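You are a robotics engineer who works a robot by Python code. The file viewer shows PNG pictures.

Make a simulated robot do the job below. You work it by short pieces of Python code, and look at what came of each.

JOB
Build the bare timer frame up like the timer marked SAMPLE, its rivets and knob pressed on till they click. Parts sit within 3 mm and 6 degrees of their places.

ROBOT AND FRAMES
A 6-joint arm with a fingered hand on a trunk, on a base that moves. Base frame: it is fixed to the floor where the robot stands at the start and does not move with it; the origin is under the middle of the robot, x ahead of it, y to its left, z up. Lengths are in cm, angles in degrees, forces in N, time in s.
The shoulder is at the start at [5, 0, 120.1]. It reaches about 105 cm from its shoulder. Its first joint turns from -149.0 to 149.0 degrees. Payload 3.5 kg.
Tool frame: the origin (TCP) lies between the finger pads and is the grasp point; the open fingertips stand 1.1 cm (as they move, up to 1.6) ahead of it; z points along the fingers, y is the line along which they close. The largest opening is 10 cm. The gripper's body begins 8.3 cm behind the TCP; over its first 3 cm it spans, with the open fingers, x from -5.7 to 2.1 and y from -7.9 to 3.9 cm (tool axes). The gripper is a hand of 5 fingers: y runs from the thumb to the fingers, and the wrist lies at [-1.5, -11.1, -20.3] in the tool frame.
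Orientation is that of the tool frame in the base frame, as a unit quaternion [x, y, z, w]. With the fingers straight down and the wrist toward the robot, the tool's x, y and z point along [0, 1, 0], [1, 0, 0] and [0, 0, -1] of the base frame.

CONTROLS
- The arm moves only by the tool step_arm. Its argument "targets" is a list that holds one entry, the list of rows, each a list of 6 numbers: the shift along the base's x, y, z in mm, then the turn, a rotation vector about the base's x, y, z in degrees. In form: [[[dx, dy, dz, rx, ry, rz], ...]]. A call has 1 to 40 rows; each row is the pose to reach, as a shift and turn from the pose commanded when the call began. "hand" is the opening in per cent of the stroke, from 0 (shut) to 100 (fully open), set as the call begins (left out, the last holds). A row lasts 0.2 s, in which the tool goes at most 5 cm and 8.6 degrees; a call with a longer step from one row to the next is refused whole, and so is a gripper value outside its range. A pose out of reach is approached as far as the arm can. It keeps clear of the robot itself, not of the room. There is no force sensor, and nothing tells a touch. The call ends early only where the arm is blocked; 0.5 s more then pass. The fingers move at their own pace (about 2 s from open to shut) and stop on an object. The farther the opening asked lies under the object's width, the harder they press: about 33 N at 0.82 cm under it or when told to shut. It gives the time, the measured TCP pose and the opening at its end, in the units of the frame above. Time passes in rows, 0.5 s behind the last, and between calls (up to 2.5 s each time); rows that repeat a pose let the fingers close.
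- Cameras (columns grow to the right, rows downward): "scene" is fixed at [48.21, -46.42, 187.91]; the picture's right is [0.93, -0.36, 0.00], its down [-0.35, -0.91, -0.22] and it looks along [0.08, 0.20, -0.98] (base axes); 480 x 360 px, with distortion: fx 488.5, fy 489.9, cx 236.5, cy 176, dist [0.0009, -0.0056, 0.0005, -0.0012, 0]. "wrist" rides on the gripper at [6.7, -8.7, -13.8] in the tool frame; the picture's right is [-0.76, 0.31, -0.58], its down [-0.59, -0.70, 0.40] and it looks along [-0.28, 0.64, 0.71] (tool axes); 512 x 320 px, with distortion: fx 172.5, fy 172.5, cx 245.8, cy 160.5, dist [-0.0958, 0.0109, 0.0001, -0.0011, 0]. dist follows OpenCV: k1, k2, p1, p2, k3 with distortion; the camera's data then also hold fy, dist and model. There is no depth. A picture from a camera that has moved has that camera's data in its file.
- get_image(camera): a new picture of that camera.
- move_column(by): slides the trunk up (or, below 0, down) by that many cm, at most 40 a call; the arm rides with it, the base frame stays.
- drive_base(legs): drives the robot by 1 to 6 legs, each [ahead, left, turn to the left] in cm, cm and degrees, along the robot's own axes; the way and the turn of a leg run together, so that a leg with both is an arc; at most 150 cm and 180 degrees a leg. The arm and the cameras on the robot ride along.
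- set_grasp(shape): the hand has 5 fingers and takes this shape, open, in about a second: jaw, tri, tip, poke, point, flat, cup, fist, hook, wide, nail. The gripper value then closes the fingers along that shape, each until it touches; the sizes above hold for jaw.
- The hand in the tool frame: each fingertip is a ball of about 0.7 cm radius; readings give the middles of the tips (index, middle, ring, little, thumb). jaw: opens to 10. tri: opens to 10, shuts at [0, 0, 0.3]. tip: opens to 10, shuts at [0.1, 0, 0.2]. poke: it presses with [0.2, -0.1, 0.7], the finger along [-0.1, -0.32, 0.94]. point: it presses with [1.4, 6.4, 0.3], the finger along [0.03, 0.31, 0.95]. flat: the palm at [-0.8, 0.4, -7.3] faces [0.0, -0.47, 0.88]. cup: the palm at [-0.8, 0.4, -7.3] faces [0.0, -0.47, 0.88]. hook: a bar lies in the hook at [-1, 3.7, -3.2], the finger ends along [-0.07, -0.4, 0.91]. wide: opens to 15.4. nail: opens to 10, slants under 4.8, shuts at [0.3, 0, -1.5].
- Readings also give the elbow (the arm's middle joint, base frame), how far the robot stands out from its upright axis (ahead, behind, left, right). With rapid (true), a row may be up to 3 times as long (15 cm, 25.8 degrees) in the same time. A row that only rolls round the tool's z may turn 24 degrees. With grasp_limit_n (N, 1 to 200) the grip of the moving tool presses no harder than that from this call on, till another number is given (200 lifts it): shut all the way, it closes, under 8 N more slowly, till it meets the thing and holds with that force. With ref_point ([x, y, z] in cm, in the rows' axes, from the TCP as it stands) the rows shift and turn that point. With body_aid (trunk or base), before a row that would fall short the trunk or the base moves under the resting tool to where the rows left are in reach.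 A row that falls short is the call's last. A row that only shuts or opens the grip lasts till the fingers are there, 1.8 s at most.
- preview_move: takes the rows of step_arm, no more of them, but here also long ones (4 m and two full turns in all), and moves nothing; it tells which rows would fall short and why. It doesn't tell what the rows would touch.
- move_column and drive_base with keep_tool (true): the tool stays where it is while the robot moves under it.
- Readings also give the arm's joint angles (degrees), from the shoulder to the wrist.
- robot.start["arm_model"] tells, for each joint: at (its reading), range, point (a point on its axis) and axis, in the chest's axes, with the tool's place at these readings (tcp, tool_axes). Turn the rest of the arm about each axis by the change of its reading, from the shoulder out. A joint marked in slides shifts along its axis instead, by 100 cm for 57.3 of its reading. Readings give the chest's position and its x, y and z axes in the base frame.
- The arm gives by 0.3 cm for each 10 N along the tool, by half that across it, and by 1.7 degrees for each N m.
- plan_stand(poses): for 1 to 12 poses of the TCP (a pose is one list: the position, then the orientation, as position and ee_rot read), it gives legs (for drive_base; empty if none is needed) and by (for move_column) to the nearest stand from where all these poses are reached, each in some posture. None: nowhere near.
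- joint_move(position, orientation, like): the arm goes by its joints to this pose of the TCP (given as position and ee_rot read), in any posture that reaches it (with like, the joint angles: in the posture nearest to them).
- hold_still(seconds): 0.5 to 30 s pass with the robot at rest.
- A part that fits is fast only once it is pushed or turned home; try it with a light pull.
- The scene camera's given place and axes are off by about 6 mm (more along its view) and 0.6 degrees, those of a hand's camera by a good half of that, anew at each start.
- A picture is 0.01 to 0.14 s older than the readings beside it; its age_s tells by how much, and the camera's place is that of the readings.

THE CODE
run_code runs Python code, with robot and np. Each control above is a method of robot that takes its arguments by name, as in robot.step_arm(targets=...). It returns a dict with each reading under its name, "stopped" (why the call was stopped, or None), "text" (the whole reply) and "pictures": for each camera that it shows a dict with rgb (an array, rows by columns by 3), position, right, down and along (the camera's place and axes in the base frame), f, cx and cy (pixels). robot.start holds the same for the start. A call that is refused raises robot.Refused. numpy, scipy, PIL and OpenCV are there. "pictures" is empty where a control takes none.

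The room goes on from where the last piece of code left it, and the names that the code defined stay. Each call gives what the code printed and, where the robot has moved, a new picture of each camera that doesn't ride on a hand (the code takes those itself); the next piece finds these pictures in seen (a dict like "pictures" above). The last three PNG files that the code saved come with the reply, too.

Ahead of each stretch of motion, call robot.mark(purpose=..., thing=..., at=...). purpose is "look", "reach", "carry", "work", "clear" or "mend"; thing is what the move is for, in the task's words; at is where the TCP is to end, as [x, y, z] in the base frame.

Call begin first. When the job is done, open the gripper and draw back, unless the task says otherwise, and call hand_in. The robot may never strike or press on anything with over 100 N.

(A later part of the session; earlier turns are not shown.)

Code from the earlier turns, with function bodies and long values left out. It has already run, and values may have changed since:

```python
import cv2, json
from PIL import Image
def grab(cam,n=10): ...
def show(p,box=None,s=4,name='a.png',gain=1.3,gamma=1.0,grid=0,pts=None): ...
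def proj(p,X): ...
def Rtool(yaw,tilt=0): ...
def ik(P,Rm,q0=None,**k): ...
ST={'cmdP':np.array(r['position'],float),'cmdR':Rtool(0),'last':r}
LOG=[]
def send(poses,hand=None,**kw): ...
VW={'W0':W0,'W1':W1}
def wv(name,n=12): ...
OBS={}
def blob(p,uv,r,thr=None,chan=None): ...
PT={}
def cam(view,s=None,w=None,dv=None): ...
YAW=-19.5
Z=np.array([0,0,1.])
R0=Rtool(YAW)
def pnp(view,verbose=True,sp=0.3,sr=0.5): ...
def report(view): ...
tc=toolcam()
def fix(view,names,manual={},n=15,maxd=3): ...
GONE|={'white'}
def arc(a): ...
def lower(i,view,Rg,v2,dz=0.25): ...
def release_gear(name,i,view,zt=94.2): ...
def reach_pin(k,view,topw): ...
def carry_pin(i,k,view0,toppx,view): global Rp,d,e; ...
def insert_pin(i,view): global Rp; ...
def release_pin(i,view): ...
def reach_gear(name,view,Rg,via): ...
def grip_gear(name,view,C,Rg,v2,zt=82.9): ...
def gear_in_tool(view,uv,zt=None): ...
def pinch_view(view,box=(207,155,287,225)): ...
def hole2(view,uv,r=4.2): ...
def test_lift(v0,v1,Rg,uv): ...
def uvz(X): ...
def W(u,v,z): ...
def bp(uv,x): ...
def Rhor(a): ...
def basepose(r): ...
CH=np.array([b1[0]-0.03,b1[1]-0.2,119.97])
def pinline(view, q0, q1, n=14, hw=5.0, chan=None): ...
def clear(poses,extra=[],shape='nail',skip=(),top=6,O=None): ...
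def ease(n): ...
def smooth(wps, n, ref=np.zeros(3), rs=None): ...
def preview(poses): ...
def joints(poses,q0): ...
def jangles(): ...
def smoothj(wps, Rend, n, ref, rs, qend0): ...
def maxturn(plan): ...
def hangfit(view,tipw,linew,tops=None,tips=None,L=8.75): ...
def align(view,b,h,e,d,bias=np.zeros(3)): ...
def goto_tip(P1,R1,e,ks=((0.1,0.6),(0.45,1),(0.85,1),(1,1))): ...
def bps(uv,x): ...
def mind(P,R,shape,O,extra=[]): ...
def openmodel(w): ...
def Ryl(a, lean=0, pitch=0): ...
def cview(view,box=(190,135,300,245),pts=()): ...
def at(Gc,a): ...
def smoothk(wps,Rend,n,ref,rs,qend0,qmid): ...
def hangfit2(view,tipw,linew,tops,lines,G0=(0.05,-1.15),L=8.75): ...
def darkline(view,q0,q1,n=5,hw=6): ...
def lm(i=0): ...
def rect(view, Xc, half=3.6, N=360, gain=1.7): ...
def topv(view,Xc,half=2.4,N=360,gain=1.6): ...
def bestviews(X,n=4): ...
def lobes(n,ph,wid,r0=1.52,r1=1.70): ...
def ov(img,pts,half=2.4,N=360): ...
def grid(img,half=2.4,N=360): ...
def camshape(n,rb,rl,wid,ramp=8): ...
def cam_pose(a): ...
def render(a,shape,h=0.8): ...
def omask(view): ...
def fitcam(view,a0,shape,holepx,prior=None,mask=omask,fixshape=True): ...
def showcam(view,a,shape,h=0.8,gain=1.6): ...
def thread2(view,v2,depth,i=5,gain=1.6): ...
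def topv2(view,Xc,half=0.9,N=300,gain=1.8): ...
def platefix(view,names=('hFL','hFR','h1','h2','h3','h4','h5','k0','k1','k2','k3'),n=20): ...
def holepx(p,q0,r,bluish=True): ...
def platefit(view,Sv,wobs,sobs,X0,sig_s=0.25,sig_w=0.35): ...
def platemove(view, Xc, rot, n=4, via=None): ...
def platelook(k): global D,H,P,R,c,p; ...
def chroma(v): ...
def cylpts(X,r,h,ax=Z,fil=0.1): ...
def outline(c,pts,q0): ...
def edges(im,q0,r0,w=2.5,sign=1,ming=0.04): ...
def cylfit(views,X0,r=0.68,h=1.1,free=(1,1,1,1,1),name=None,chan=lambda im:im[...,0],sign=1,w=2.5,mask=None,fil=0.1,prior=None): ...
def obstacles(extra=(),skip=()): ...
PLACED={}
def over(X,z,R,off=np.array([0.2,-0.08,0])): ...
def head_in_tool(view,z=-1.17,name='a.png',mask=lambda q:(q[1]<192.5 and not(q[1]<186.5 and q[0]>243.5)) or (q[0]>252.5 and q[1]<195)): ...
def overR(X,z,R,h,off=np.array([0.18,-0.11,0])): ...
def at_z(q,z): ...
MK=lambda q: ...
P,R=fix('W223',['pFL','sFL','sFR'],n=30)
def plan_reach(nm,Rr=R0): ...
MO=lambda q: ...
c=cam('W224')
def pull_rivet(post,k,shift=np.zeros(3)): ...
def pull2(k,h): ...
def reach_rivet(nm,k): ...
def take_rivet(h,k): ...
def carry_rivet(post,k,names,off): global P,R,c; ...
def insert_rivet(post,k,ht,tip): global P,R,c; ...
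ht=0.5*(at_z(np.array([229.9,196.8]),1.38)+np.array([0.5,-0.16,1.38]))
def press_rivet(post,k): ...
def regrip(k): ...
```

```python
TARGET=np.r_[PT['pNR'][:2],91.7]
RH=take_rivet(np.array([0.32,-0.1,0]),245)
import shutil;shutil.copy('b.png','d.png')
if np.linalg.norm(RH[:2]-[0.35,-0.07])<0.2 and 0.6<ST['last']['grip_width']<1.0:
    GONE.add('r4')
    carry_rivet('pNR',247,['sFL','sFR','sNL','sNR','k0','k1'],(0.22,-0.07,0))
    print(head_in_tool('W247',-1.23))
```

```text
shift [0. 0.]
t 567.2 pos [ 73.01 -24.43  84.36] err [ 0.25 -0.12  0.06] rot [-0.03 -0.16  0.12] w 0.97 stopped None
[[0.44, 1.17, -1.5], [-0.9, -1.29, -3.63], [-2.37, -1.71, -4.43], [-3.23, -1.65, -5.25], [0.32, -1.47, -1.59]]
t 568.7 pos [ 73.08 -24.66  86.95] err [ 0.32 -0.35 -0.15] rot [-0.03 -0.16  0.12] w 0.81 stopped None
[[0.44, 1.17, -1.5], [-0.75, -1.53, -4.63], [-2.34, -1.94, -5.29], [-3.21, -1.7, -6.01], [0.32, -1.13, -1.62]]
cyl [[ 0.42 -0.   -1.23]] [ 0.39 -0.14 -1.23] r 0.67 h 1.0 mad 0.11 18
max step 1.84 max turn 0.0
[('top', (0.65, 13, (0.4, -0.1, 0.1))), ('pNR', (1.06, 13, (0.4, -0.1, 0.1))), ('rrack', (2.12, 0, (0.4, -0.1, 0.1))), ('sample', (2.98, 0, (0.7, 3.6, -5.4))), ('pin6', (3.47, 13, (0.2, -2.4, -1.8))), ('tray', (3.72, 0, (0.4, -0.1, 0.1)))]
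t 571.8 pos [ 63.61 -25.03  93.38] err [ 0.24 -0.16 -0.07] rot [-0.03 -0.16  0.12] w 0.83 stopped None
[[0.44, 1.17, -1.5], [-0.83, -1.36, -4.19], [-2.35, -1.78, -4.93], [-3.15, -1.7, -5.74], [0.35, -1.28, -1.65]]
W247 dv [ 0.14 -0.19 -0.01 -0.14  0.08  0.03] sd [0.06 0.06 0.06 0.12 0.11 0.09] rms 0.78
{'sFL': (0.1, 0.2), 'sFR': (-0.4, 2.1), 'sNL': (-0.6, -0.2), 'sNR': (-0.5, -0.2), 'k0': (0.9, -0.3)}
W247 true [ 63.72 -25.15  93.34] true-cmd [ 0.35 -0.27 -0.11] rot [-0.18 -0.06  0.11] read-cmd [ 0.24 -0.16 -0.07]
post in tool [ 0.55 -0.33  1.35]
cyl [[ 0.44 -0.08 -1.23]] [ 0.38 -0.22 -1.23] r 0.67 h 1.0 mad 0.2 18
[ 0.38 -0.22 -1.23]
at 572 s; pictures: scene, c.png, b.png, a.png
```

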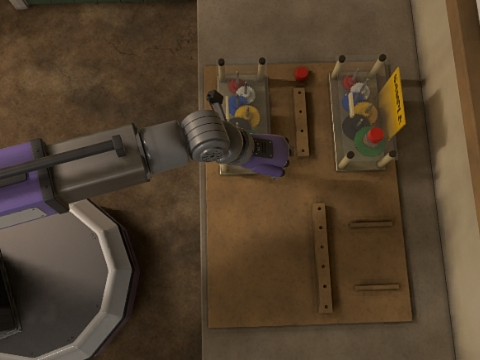

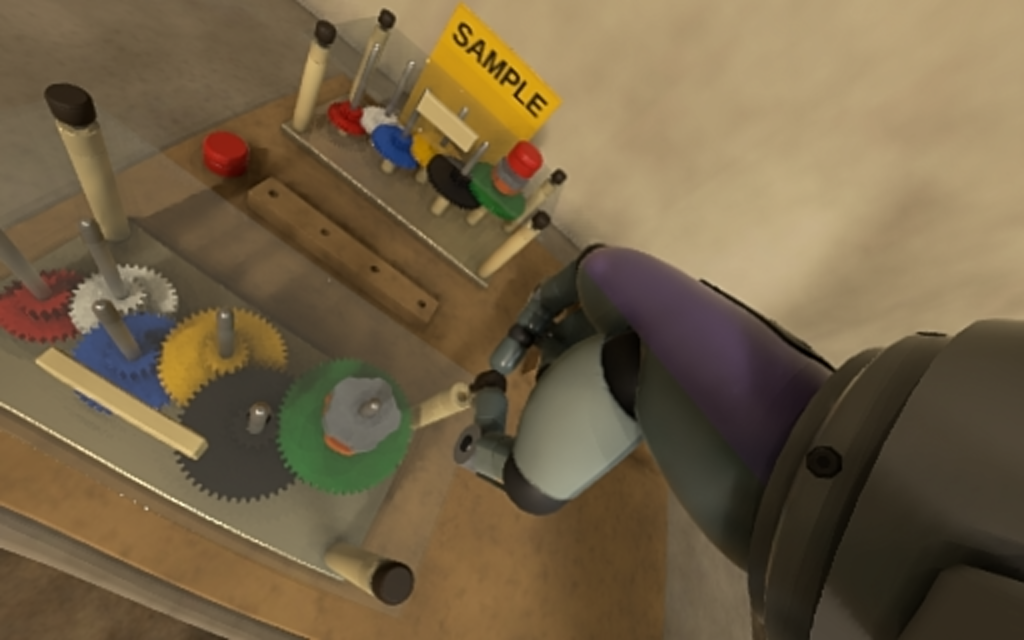

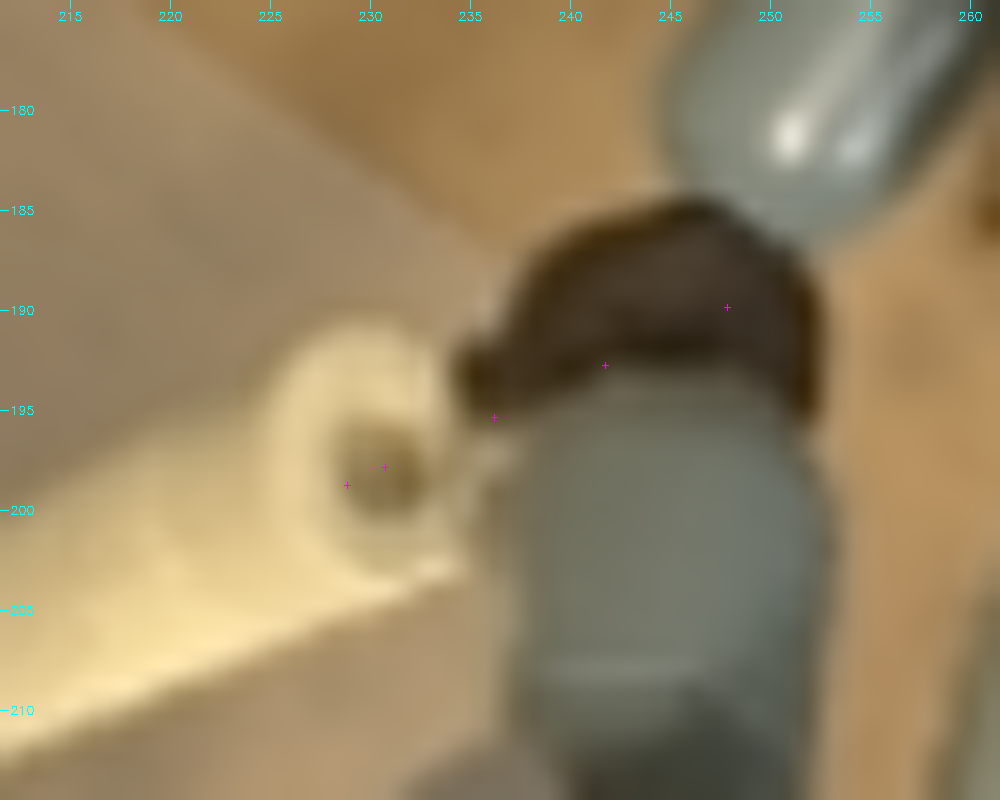

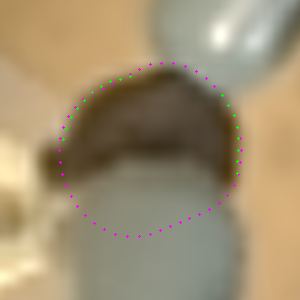

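```python
ht=at_z(np.array([229.9,197.5]),1.38);print(ht,at_z(np.array([235.5,193.3]),0.3)-at_z(np.array([235.4,194.2]),0.3))
insert_rivet('pNR',247,ht,np.array([0.45,-0.03]))
```

```text
[ 0.49 -0.13  1.38] [0.03 0.09 0.  ]
hole [ 0.49 -0.13  1.38] tip [ 0.45 -0.03]
[-0.08  0.07  0.  ]
t 573.7 pos [ 63.43 -24.88  91.73] err [ 0.14 -0.07 -0.02] rot [-0.03 -0.16  0.12] w 0.83 stopped None
[[0.44, 1.17, -1.5], [-0.84, -1.47, -4.12], [-2.35, -1.78, -4.93], [-3.15, -1.7, -5.74], [0.35, -1.28, -1.65]]
cyl [[ 0.41 -0.01 -1.23]] [ 0.38 -0.14 -1.23] r 0.67 h 1.0 mad 0.18 21
at 574 s; pictures: scene, b.png, a.png
```

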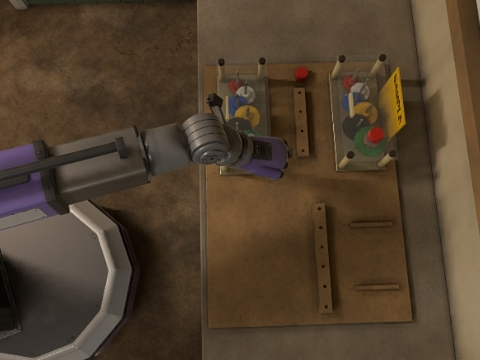

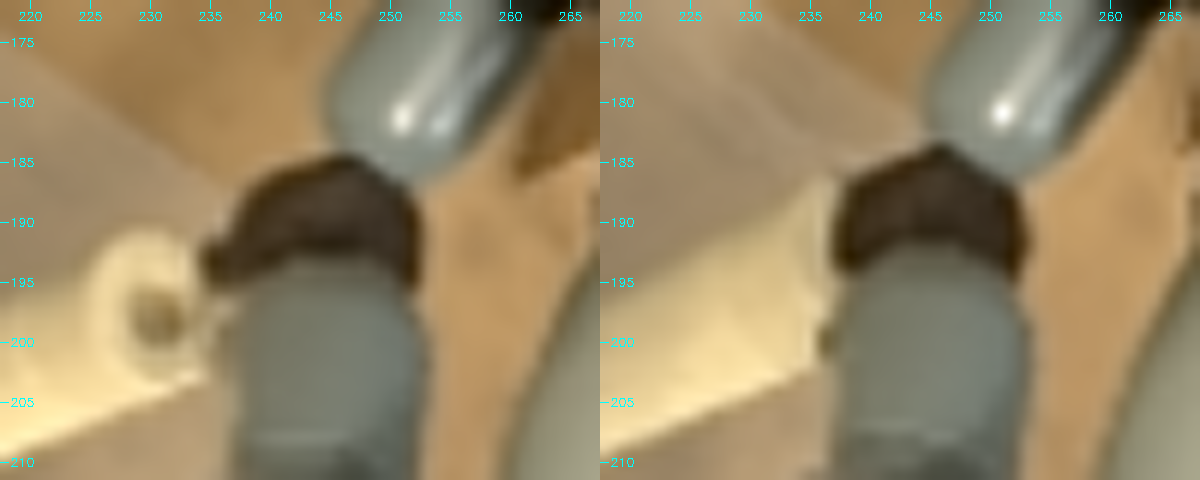

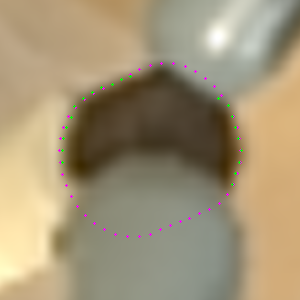

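```python
if press_rivet('pNR',249):
    h=regrip(251)
    if np.linalg.norm(h[:2]-[0.33,-0.05])<0.35: pull2(251,h)
```

```text
t 575.7 pos [ 63.44 -25.    93.25] err [ 0.15 -0.19  0.  ] rot [-0.03 -0.16  0.12] w 2.18 stopped None
cyl [[0.44 0.13 0.1 ]] [ 0.45 -0.02  0.1 ] r 0.67 h 1.0 mad 0.21 36
t 578.5 pos [ 63.56 -24.78  92.15] err [ 0.23 -0.03  0.75] rot [ 0.01 -0.41 -0.04] w 0.01 stopped None
[[0.49, 0.32, -1.84], [-0.8, -1.59, -4.42], [-2.37, -1.8, -5.04], [-3.14, -1.68, -6.08], [0.22, -0.6, -1.89]]
t 579.4 pos [ 63.64 -24.87  92.79] err [ 0.31 -0.12  0.04] rot [-0.09 -0.07 -0.04] w 0.01 stopped None
t 580.8 pos [ 63.53 -24.93  91.74] err [ 0.2  -0.18 -0.01] rot [-0.09 -0.07 -0.04] w 2.11 stopped None
cyl [[ 0.35  0.09 -1.22]] [ 0.36 -0.03 -1.22] r 0.67 h 1.0 mad 0.1 31
t 582.0 pos [ 63.56 -24.9   91.9 ] err [ 0.23 -0.15  0.15] rot [-0.09 -0.07 -0.04] w 1.07 stopped None
[[0.42, 1.15, -1.48], [-0.75, -1.34, -3.6], [-2.38, -1.77, -4.36], [-3.25, -1.73, -5.3], [0.27, -1.32, -1.68]]
t 583.1 pos [ 63.63 -24.91  92.49] err [ 0.3  -0.16  0.19] rot [-0.09 -0.07 -0.04] w 0.59 stopped None
[[0.43, 1.05, -1.49], [-0.88, -1.49, -4.62], [-2.32, -1.98, -5.34], [-3.28, -1.75, -6.16], [0.23, -1.25, -1.56]]
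at 583 s; pictures: scene, c.png, a.png, b.png
```

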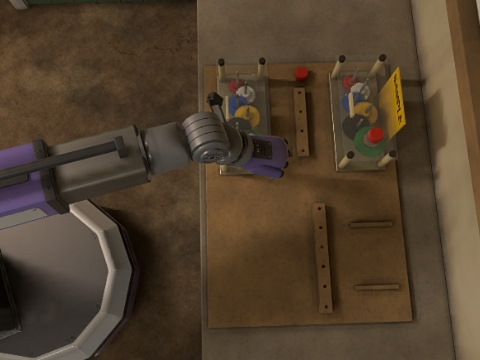

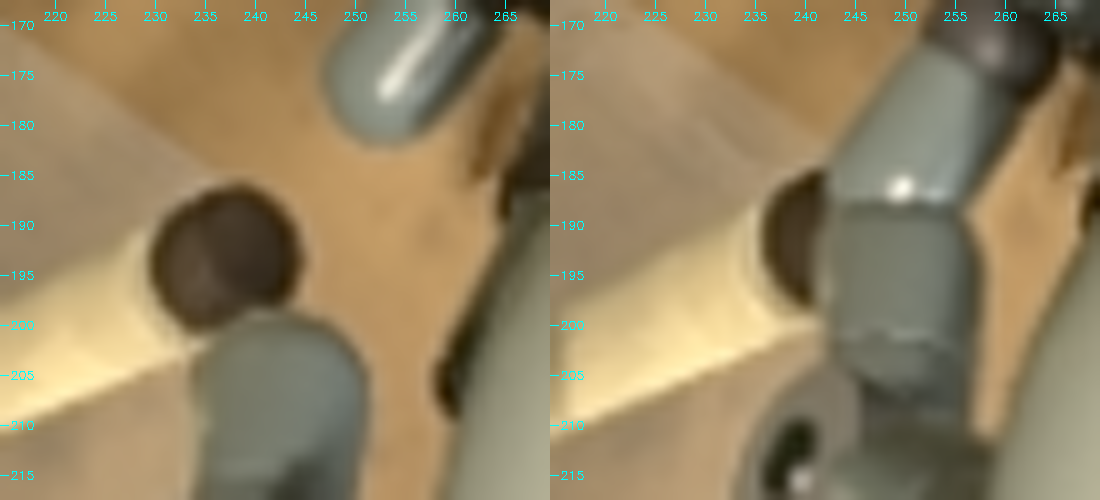

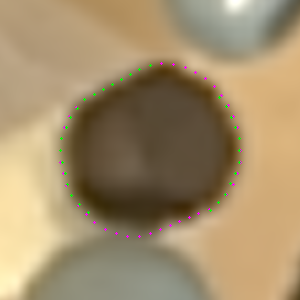

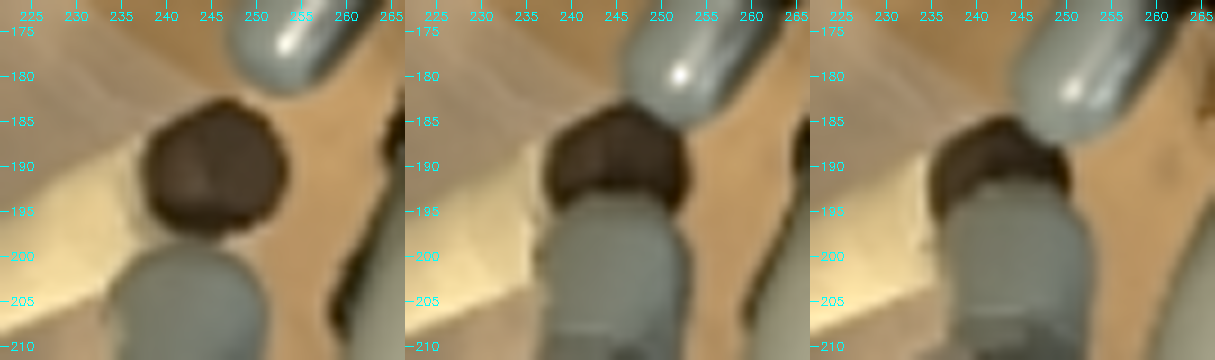

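```python
PLACED['NR']=np.r_[PT['pNR'][:2],93.4]
PT['kn']=np.array([79.95,-7.15,84.1]);PT['skn']=np.array([86.13,-28.15,93.2])
L=[]
for v in VW:
    if v[0]!='W': continue
    try: c_=cam(v)
    except Exception as e: continue
    for nm in ['kn','skn']:
        X=PT[nm];d=X-c_['position'];
        if d@c_['along']<3: continue
        q=proj(c_,X)[0]
        if 25<q[0]<487 and 20<q[1]<300 and d@c_['along']/np.linalg.norm(d)>0.45 and (q[0]<230 or q[1]<110): L.append((round(np.linalg.norm(d),1),v,nm,q.round(0).tolist(),round(np.degrees(np.arcsin(-d[2]/np.linalg.norm(d))))))
L.sort();print([l for l in L if l[2]=='kn'][:12]);print([l for l in L if l[2]=='skn'][:14])
tiles=[]
kk=[l for l in L if l[2]=='kn'];ss=[l for l in L if l[2]=='skn']
sel=[kk[i] for i in (0,2,5,8)]+[ss[i] for i in (0,2,3,5,7,9,11,13)]
for d,v,nm,q,el in sel:
    im=np.pad(VW[v]['rgb'],((40,40),(40,40),(0,0)));x,y=int(q[0])+40,int(q[1])+40
    t=np.clip((im[y-37:y+38,x-37:x+38]*1.3/255)**0.9*255,0,255);t=np.clip(cv2.resize(t.astype(np.float32),None,fx=4,fy=4,interpolation=cv2.INTER_CUBIC),0,255).astype(np.uint8).copy();cv2.putText(t,f'{v} {nm} {d} {el}',(3,14),0,0.5,(0,255,255),1);tiles.append(t)
Image.fromarray(np.vstack([np.hstack(tiles[i*4:i*4+4]) for i in range(3)])).save('a.png')
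```

```text
[(np.float64(16.8), 'W213', 'kn', [202.0, 161.0], 56), (np.float64(16.9), 'W212', 'kn', [203.0, 162.0], 57), (np.float64(17.1), 'W224', 'kn', [163.0, 130.0], 55), (np.float64(17.2), 'W225', 'kn', [162.0, 130.0], 55), (np.float64(18.5), 'W211', 'kn', [194.0, 168.0], 60), (np.float64(18.5), 'W234', 'kn', [117.0, 98.0], 49), (np.float64(18.5), 'W235', 'kn', [117.0, 98.0], 49), (np.float64(19.6), 'W226', 'kn', [157.0, 146.0], 60), (np.float64(19.7), 'W214', 'kn', [190.0, 172.0], 62), (np.float64(20.8), 'W236', 'kn', [117.0, 117.0], 55), (np.float64(20.8), 'W244', 'kn', [73.0, 64.0], 43), (np.float64(20.8), 'W245', 'kn', [73.0, 64.0], 43)]
[(np.float64(15.2), 'W183', 'skn', [262.0, 46.0], 18), (np.float64(15.2), 'W184', 'skn', [274.0, 31.0], 13), (np.float64(15.2), 'W185', 'skn', [274.0, 30.0], 13), (np.float64(15.7), 'W186', 'skn', [256.0, 54.0], 21), (np.float64(15.7), 'W187', 'skn', [256.0, 54.0], 21), (np.float64(23.4), 'W244', 'skn', [315.0, 73.0], 12), (np.float64(23.4), 'W245', 'skn', [315.0, 72.0], 12), (np.float64(24.1), 'W246', 'skn', [297.0, 89.0], 19), (np.float64(24.1), 'W4', 'skn', [194.0, 50.0], 30), (np.float64(24.2), 'W5', 'skn', [189.0, 46.0], 30), (np.float64(24.4), 'W157', 'skn', [307.0, 40.0], 9), (np.float64(24.5), 'W156', 'skn', [306.0, 42.0], 9), (np.float64(24.7), 'W155', 'skn', [297.0, 50.0], 12), (np.float64(24.8), 'W234', 'skn', [338.0, 99.0], 12)]
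at 583 s; pictures: a.png
```

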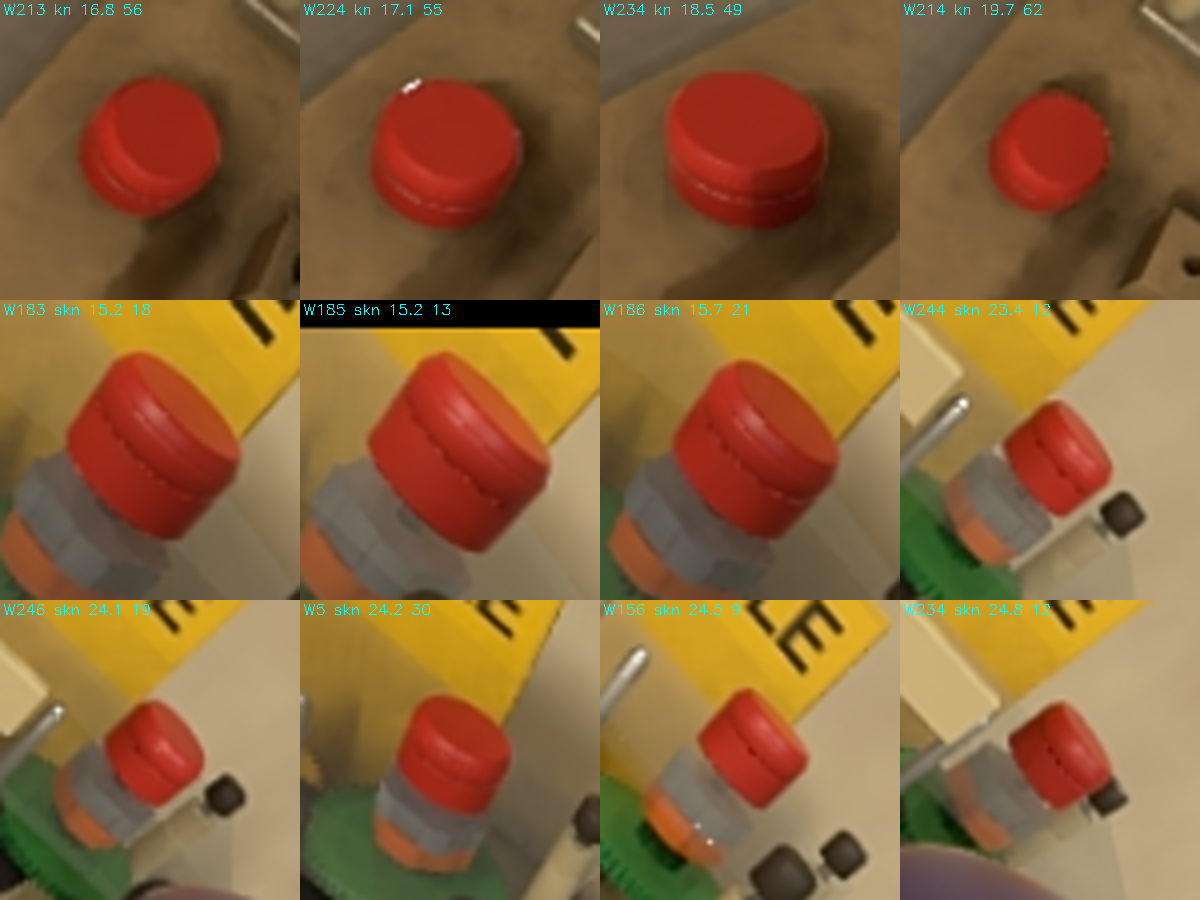

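```python
redch=lambda im:255*im[...,1]/(im[...,0]+5)
ak=cylfit(['W211','W214','W215','W210'],PT['kn'],1.45,1.7,name='a.png',chan=redch,w=3.5,fil=0.15)
ask=cylfit(['W183','W155','W4','W247'],PT['skn'],1.45,1.6,name='b.png',chan=redch,w=3.5,fil=0.15)
for a_ in (-10,0,8,15,25):
    Rr=Rtool(YAW+a_);print(a_)
    Pk=ak[:3]-Rr@np.array([0.22,-0.08,0]);Pk[2]=82.95
    clear([(Pk,Rr)],shape='n44',skip=('knob','tray','table'),top=4)
    Pp=W(64.91,1.93,0)-Rr@np.array([0.22,-0.08,0]);Pp[2]=92.0
    clear([(Pp,Rr)],shape='n35',skip=('top','pin6'),top=3)
    print(ik(Pk,Rr,q0=jangles(),chest=CH))
for P_,R_,r in LOG:
    if r['shape']=='nail' and 2.2<r['grip_width']<4.6 and P_[2]<84: print(np.round(P_,2),r['fingertips'][0],r['fingertips'][4],r['grip_width'])
```

```text
cyl [[77.72 19.95 84.13]] [79.92 -7.14 84.13] r 1.514 h 1.768 mad 0.2 192
cyl [[90.25  1.97 93.4 ]] [ 85.73 -28.27  93.4 ] r 1.416 h 1.823 mad 0.3 192
-10
[('xFR', (0.71, 0, (-1.5, -7.0, -15.0))), ('sample', (0.95, 0, (0.6, 4.6, -3.9))), ('rrack', (1.05, 0, (-2.4, -0.7, -3.6))), ('top', (1.51, 0, (-1.5, -7.0, -15.0)))]
[('xNR', (1.29, 0, (-2.6, 2.5, -3.5))), ('pin5', (1.98, 0, (0.2, -3.5, -1.8))), ('pNR', (2.33, 0, (0.2, 2.6, -1.3)))]
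(array([-11.9 ,  77.84,   0.  ,  17.97, -30.12, -52.42,  54.65]), np.float64(2.4158453015843406e-13))
0
[('xFR', (0.83, 0, (-1.5, -7.0, -15.0))), ('sample', (0.93, 0, (0.6, 4.6, -3.9))), ('rrack', (0.99, 0, (-2.4, -0.7, -3.6))), ('top', (1.56, 0, (-1.5, -7.0, -15.0)))]
[('xNR', (1.26, 0, (-2.6, 2.5, -3.5))), ('xNL', (2.22, 0, (0.0, -4.4, -2.0))), ('pin5', (2.43, 0, (0.2, -2.6, -1.5)))]
(array([-10.61,  77.71,   0.  ,  17.47, -24.26, -47.23,  41.88]), np.float64(2.930988785010413e-14))
8
[('rrack', (0.96, 0, (-2.4, -0.7, -3.6))), ('sample', (1.13, 0, (0.6, 4.6, -3.9))), ('xFR', (1.15, 0, (-1.5, -7.0, -15.0))), ('top', (1.65, 0, (-1.5, -7.0, -15.0)))]
[('xNR', (1.33, 0, (-2.6, 2.5, -3.5))), ('xNL', (1.68, 0, (0.0, -4.4, -2.0))), ('pNL', (2.3, 0, (0.0, -4.4, -2.0)))]
(array([ -9.49,  77.64,   0.  ,  17.22, -18.08, -43.93,  30.28]), np.float64(2.37076847042772e-09))
15
[('rrack', (0.96, 0, (-2.4, -0.7, -3.6))), ('sample', (1.38, 0, (-3.6, 1.8, -8.3))), ('xFR', (1.58, 0, (-1.5, -7.0, -15.0))), ('top', (1.78, 0, (-1.5, -7.0, -15.0)))]
[('xNL', (1.26, 0, (0.0, -4.4, -2.0))), ('xNR', (1.47, 0, (-2.6, 2.5, -3.5))), ('pNL', (1.97, 0, (0.0, -4.4, -2.0)))]
(array([ -8.47,  77.6 ,   0.  ,  17.12, -11.65, -41.88,  19.17]), np.float64(1.6772361277617165e-09))
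25
[('sample', (0.86, 0, (-3.6, 1.8, -8.3))), ('rrack', (1.01, 0, (-2.4, -0.7, -3.6))), ('top', (2.07, 0, (-1.5, -7.0, -15.0))), ('xFR', (2.38, 0, (-1.5, -7.0, -15.0)))]
[('xNL', (0.83, 0, (0.0, -4.4, -2.0))), ('pNL', (1.67, 0, (0.0, -4.4, -2.0))), ('xNR', (1.81, 0, (-2.6, 2.5, -3.5)))]
(array([ -7.01,  77.61,   0.  ,  17.15,  -1.37, -40.6 ,   2.26]), np.float64(2.842170943040401e-14))
[ 52.76 -31.37  83.12] [0.31, 2.02, -1.41] [0.2, -1.97, -1.53] 2.47
[ 52.61 -29.81  83.57] [0.34, 1.78, -1.41] [0.25, -1.85, -1.48] 2.22
[ 52.65 -29.81  83.  ] [0.34, 1.78, -1.41] [0.25, -1.85, -1.48] 2.22
[ 70.38 -31.97  83.  ] [0.27, 1.81, -1.34] [0.28, -2.0, -1.48] 2.38
[ 67.71 -15.86  83.47] [0.27, 2.7, -1.34] [0.09, -2.73, -1.32] 3.97
[ 61.49 -44.33  82.97] [0.16, 1.93, -1.46] [0.26, -2.05, -1.54] 2.32
[ 80.25 -35.74  82.66] [0.21, 2.86, -1.43] [0.05, -2.94, -1.33] 4.39
[ 80.25 -35.74  82.66] [0.3, 2.11, -1.47] [0.21, -2.24, -1.56] 2.8
[ 63.63 -29.51  82.66] [0.17, 3.01, -1.4] [0.02, -2.93, -1.27] 4.43
[ 63.63 -29.51  82.66] [0.23, 2.16, -1.37] [0.35, -2.17, -1.52] 2.77
at 583 s; pictures: a.png, b.png
```

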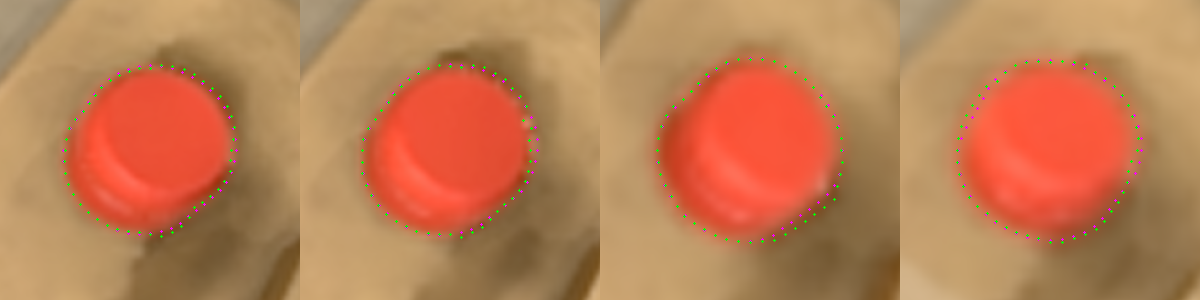

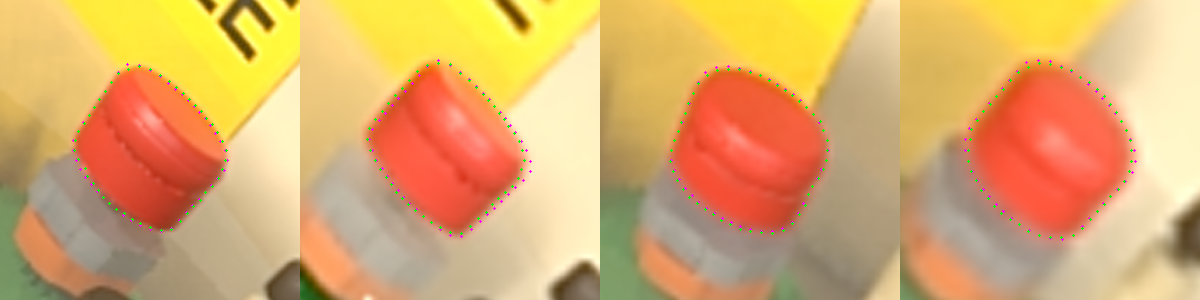

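```python
RK=Rtool(YAW+12);KC=np.array([0.25,-0.07,0]);KN=np.array([79.92,-7.14,84.17])
Pg=KN-RK@KC-np.array([0.19,-0.15,0]);Pg[2]=85.0
P0=ST['cmdP'].copy();a0=uvz(P0)[0]
plan=[(P0,ST['cmdR'])]+smooth(([W(a0[0]+0.15,a0[1],a0[2]+1.9),W(73,8,95.4),W(77,18,92.5),Pg+Z*3.0,Pg],RK),17,np.zeros(3),[0,0.5,1,1,1])
clear(plan[3:],shape='n40',skip=('knob',),top=6);print(joints(plan,jangles())[[0,8,-1]]);preview(plan)
robot.mark(purpose='reach',thing='red knob',at=[float(x) for x in Pg-Z*2.1])
send(plan,40,grasp_limit_n=200);print(ST['last']['fingertips'])
P,R=fix('W254',['sFL','sFR','k2','k3'],n=40);c=cam('W254')
print('knob in tool',R.T@(KN-P))
show(VW['W254'],None,2,'b.png',gain=1.4)
hk=cylfit([(tc,VW['W254'])],R.T@(KN-P),1.45,1.75,free=(1,1,0,1,0),name='a.png',chan=redch,fil=0.15,mask=lambda q:q[1]<203)
```

```text
max step 3.36 max turn 1.8
[('sample', (1.65, 10, (0.6, 4.4, -3.8))), ('top', (1.99, 14, (-0.3, -5.4, -5.1))), ('tray', (2.32, 14, (0.2, 2.9, -1.3))), ('xNR', (2.4, 0, (0.2, -2.8, -1.5))), ('pFR', (2.48, 12, (-0.3, -5.4, -5.1))), ('xFR', (2.5, 11, (-0.3, -5.4, -5.1)))]
[[  3.  83.   6. -13. -48.  22.]
 [ -4.  86.  12. -12. -51.  21.]
 [ -9.  79.  17. -14. -44.  24.]]
every row is in reach
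fingertips at the last pose, as now bent (base frame): [[81.0, -7.1, 86.4], [78.4, -8.0, 89.5], [77.8, -9.4, 90.2], [77.9, -10.4, 91.0], [78.9, -7.0, 86.4]]
t 588.3 pos [80.08 -7.34 84.8 ] err [ 0.31 -0.09 -0.2 ] rot [0.   0.   0.04] w 4.0 stopped None
[[0.18, 2.74, -1.37], [-0.91, -1.23, -3.16], [-2.38, -1.63, -4.13], [-3.34, -1.64, -4.91], [0.17, -2.73, -1.43]]
W254 dv [-0.03  0.07 -0.11 -0.01 -0.02  0.02] sd [0.09 0.08 0.06 0.1  0.1  0.1 ] rms 0.96
{'sFL': (-1.1, 0.9), 'sFR': (0.6, -1.2)}
W254 true [79.8  -7.27 84.7 ] true-cmd [ 0.03 -0.02 -0.3 ] rot [-0.08  0.09  0.11] read-cmd [ 0.31 -0.09 -0.2 ]
knob in tool [0.14 0.11 0.53]
cyl [[ 0.19 -0.06  0.53]] [ 0.16 -0.12  0.53] r 1.497 h 1.75 mad 0.12 29
at 588 s; pictures: scene, b.png, a.png
```

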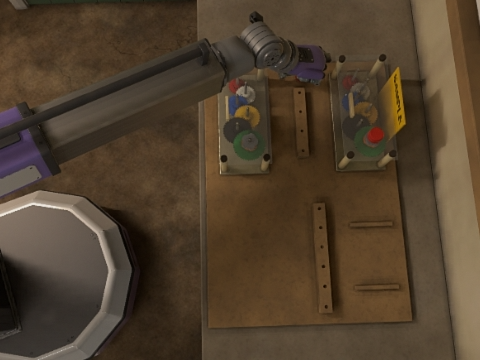

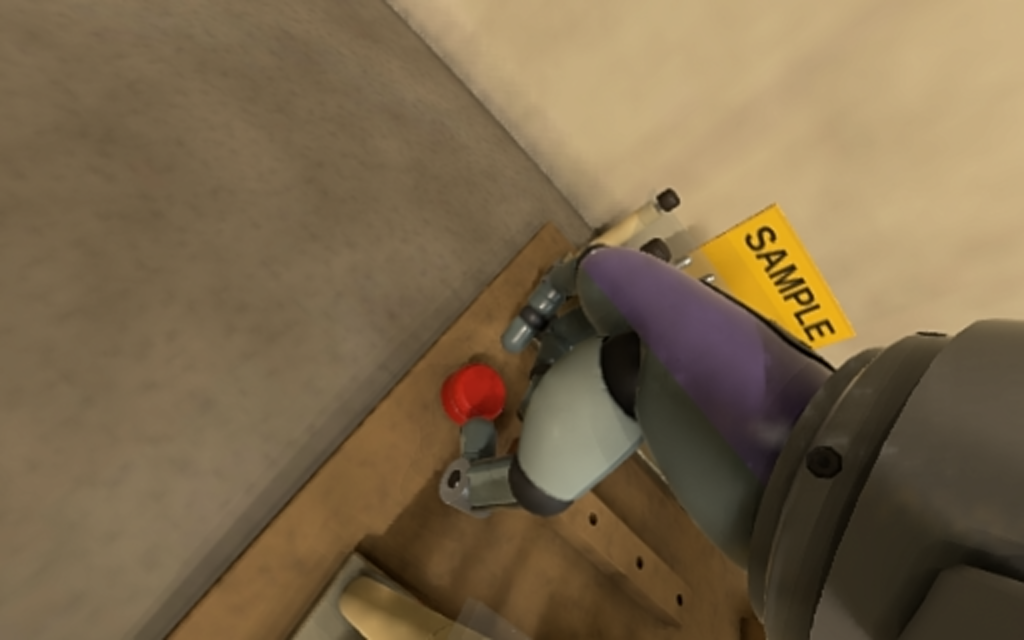

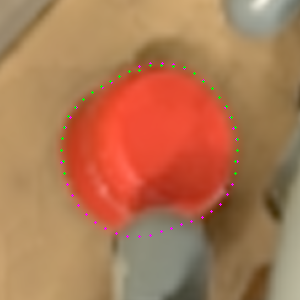

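```python
for k in ['sFL']: OBS.pop(('W254',k),None)
for i in (1,2,3,4): PT['q%d'%i]=np.r_[PT['r%d'%i][:2],84.88]
for v in ['W247','W244','W234']:
    c_=cam(v);print(v,[ (blob(VW[v],proj(c_,PT['q%d'%i])[0],4.5)-proj(c_,PT['q%d'%i])[0]).round(1) for i in (1,2,3)])
for i,q in {2:(296.5,259.5),3:(319.7,281.5),4:(339.7,299.7)}.items():
    OBS[('W254','q%d'%i)]=(blob(VW['W254'],np.array(q),4.2),0.3)
pnp('W254',sp=0.15,sr=0.1);P,R=report('W254');print(R.T@(KN-P))
hk=cylfit([(tc,VW['W254'])],R.T@(KN-P),1.49,1.75,free=(1,1,0,0,0),chan=redch,fil=0.15,mask=lambda q:q[1]<203)
```

```text
W247 [array([1.3, 0.6]), array([1.2, 0.1]), array([ 0.9, -0.1])]
W244 [array([-0.6, -1. ]), array([0.7, 2.6]), array([0.7, 2.2])]
W234 [array([0.3, 1.4]), array([0.6, 0.9]), array([ 2.7, -0.2])]
W254 dv [ 0.15  0.12 -0.03  0.02 -0.02 -0.03] sd [0.03 0.06 0.05 0.1  0.09 0.09] rms 0.17
{'sFR': (0.4, 0.0), 'q2': (-0.1, -0.1), 'q3': (0.0, -0.1), 'q4': (-0.1, 0.2)}
W254 true [79.98 -7.22 84.79] true-cmd [ 0.21  0.03 -0.21] rot [-0.05  0.08  0.07] read-cmd [ 0.31 -0.09 -0.2 ]
[ 0.07 -0.07  0.62]
cyl [[ 0.15 -0.01  0.62]] [ 0.14 -0.06  0.62] r 1.49 h 1.75 mad 0.2 29
at 588 s; pictures: none, as the robot has not moved
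```

```python
Pg=ST['cmdP']+RK@np.array([-0.15,0.0,0]);Pg[2]=82.97
send([(np.r_[Pg[:2],z],RK) for z in (84.7,84.0,83.3,82.97)])
wv('W255',30)
MKo=lambda q:q[1]<199 and not(q[1]<180 and q[0]>246)
hk=cylfit([(tc,VW['W255'])],np.array([0.25,-0.07,-1.36]),1.49,1.75,free=(1,1,0,0,0),name='a.png',chan=redch,fil=0.15,mask=MKo)
show(VW['W255'],(215,155,285,225),12,'b.png',1.6,0.9,5)
```

```text
t 589.6 pos [79.95 -7.48 82.79] err [ 0.2  -0.08 -0.18] rot [0.   0.   0.04] w 4.0 stopped None
cyl [[ 0.3   0.05 -1.36]] [ 0.3  -0.06 -1.36] r 1.49 h 1.75 mad 0.15 22
at 590 s; pictures: scene, a.png, b.png
```

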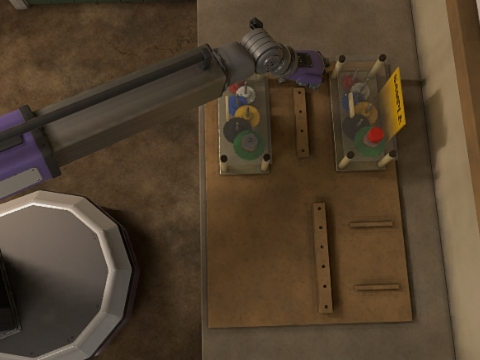

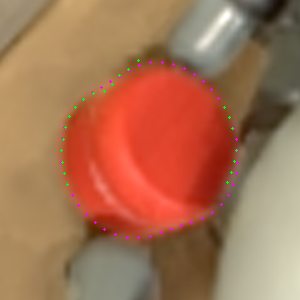

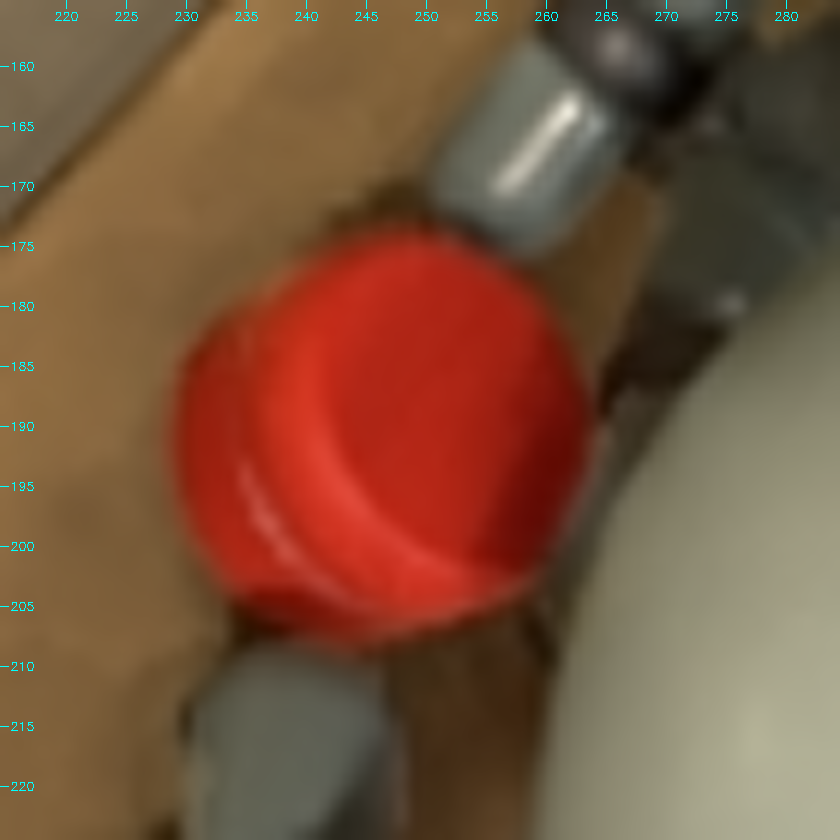

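```python
Pg=ST['cmdP'].copy()
send([(Pg,RK)],0,grasp_limit_n=5);print(ST['last']['fingertips']);wv('W256',30)
robot.mark(purpose='carry',thing='red knob',at=[61.6,-20.0,92.0])
send([(Pg+Z*z,RK) for z in (0.15,0.6,1.3,2.0,2.6)]);print(ST['last']['fingertips']);wv('W257',30)
MKc=lambda q:not(q[1]>198 and 233<q[0]<252) and not(q[1]<180 and q[0]>246)
for v in ('W256','W257'): hk=cylfit([(tc,VW[v])],np.array([0.25,-0.07,-1.36]),1.49,1.75,free=(1,1,0,0,0),name='a.png',chan=redch,fil=0.15,mask=MKc)
Image.fromarray(np.hstack([show(VW[v],(218,162,274,220),10,'b.png',1.6,0.9,5) for v in('W256','W257')])).save('b.png')
```

```text
t 591.0 pos [79.95 -7.47 82.81] err [ 0.2  -0.07 -0.16] rot [0.   0.   0.04] w 2.57 stopped None
[[0.31, 1.88, -1.44], [-0.87, -1.34, -3.73], [-2.28, -1.79, -4.59], [-3.18, -1.73, -5.43], [0.2, -2.08, -1.49]]
t 592.4 pos [80.09 -7.45 85.55] err [ 0.34 -0.05 -0.02] rot [0.   0.   0.04] w 2.52 stopped None
[[0.4, 2.01, -1.51], [-0.84, -1.51, -4.53], [-2.26, -1.82, -5.26], [-3.19, -1.71, -6.08], [0.2, -2.08, -1.49]]
cyl [[ 0.33 -0.04 -1.36]] [ 0.29 -0.15 -1.36] r 1.49 h 1.75 mad 0.21 30
cyl [[ 0.33  0.02 -1.36]] [ 0.32 -0.09 -1.36] r 1.49 h 1.75 mad 0.25 32
at 592 s; pictures: scene, a.png, b.png
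```

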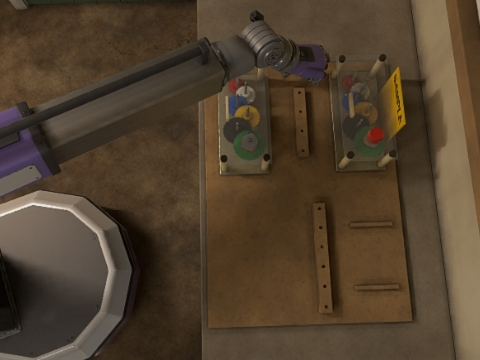

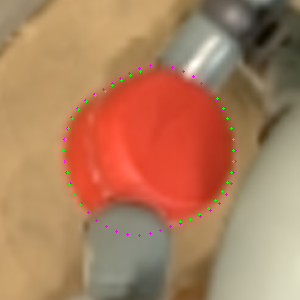

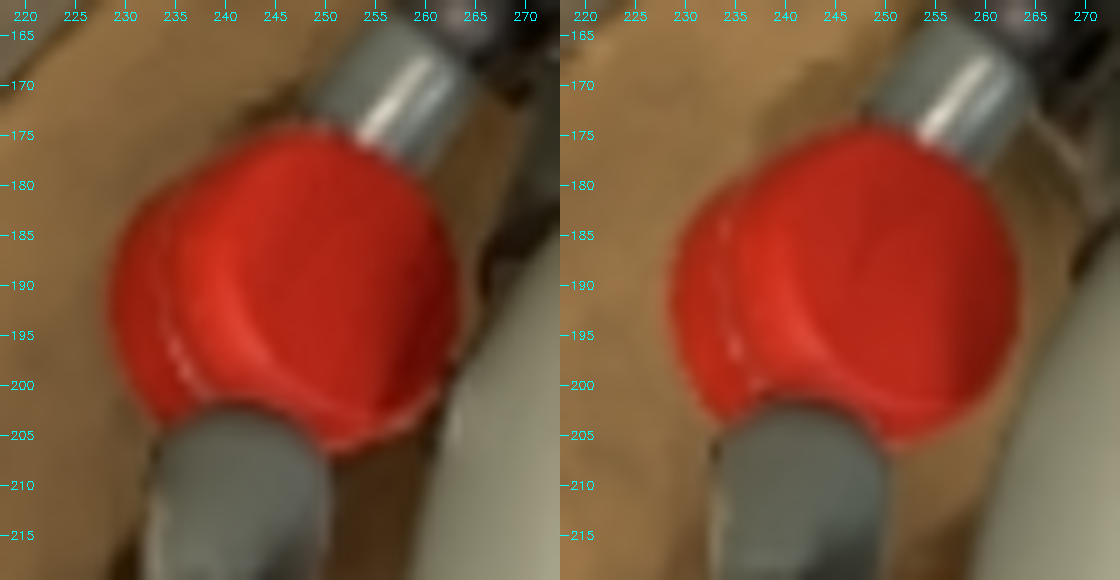

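```python
GONE.add('knob');KH=np.array([0.31,-0.1,-1.36]);P6=W(64.90,1.94,93.05)
Pg=P6-RK@np.r_[KH[:2],0]-np.array([0.2,-0.08,0]);Pg[2]=95.7
plan=smooth(([W(76.8,18,92.8),W(72,11,96.6),Pg+Z*0.7+W(0.5,0.7,0),Pg],RK),17,np.zeros(3),[0.5,1,1,1])
clear(plan,[(KH,1.7)],shape='n30',top=6)
send(plan);print(ST['last']['fingertips'])
VW['S258']=grab('scene',20)
P,R=fix('W258',['sFL','sFR','sNL','sNR','q1','q2','q3','q4'],n=40);c=cam('W258')
print('pin in tool',R.T@(P6-P))
show(VW['W258'],None,2,'c.png',gain=1.3)
show(VW['W258'],(195,165,270,230),14,'b.png',1.7,0.9,5,pts=[proj(c,P6+Z*z)[0] for z in (0,-0.65,-1.33)])
hk=cylfit([(tc,VW['W258'])],KH,1.49,1.75,free=(1,1,0,0,0),name='a.png',chan=redch,fil=0.15,mask=MKc)
```

```text
max step 2.53 max turn 0.0
[('sample', (1.87, 0, (0.6, 4.1, -3.8))), ('pin6', (2.11, 16, (0.3, -0.1, -1.4))), ('top', (2.17, 1, (-0.3, -5.2, -5.1))), ('tray', (2.36, 0, (0.3, -0.1, -1.4))), ('rrack', (2.44, 0, (0.3, -0.1, -1.4))), ('xFR', (2.69, 2, (-0.3, -5.2, -5.1)))]
t 596.2 pos [ 62.04 -20.27  95.6 ] err [ 0.36 -0.19 -0.1 ] rot [0.   0.   0.04] w 2.51 stopped None
[[0.21, 1.95, -1.38], [-0.84, -1.51, -4.53], [-2.26, -1.82, -5.26], [-3.19, -1.71, -6.08], [0.2, -2.08, -1.49]]
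W258 dv [ 0.06  0.09 -0.02  0.05 -0.01 -0.03] sd [0.06 0.04 0.07 0.1  0.09 0.09] rms 0.38
{'sFL': (0.6, 1.1), 'sFR': (0.1, -0.3), 'sNR': (0.1, 0.3), 'q1': (0.1, -0.1), 'q2': (-0.2, -0.1), 'q3': (0.0, -0.0), 'q4': (-0.2, -0.0)}
W258 true [ 61.93 -20.18  95.56] true-cmd [ 0.25 -0.1  -0.14] rot [-0.06  0.05  0.11] read-cmd [ 0.36 -0.19 -0.1 ]
pin in tool [ 0.33 -0.15  2.51]
cyl [[ 0.33 -0.01 -1.36]] [ 0.31 -0.12 -1.36] r 1.49 h 1.75 mad 0.2 32
at 596 s; pictures: scene, c.png, b.png, a.png
```

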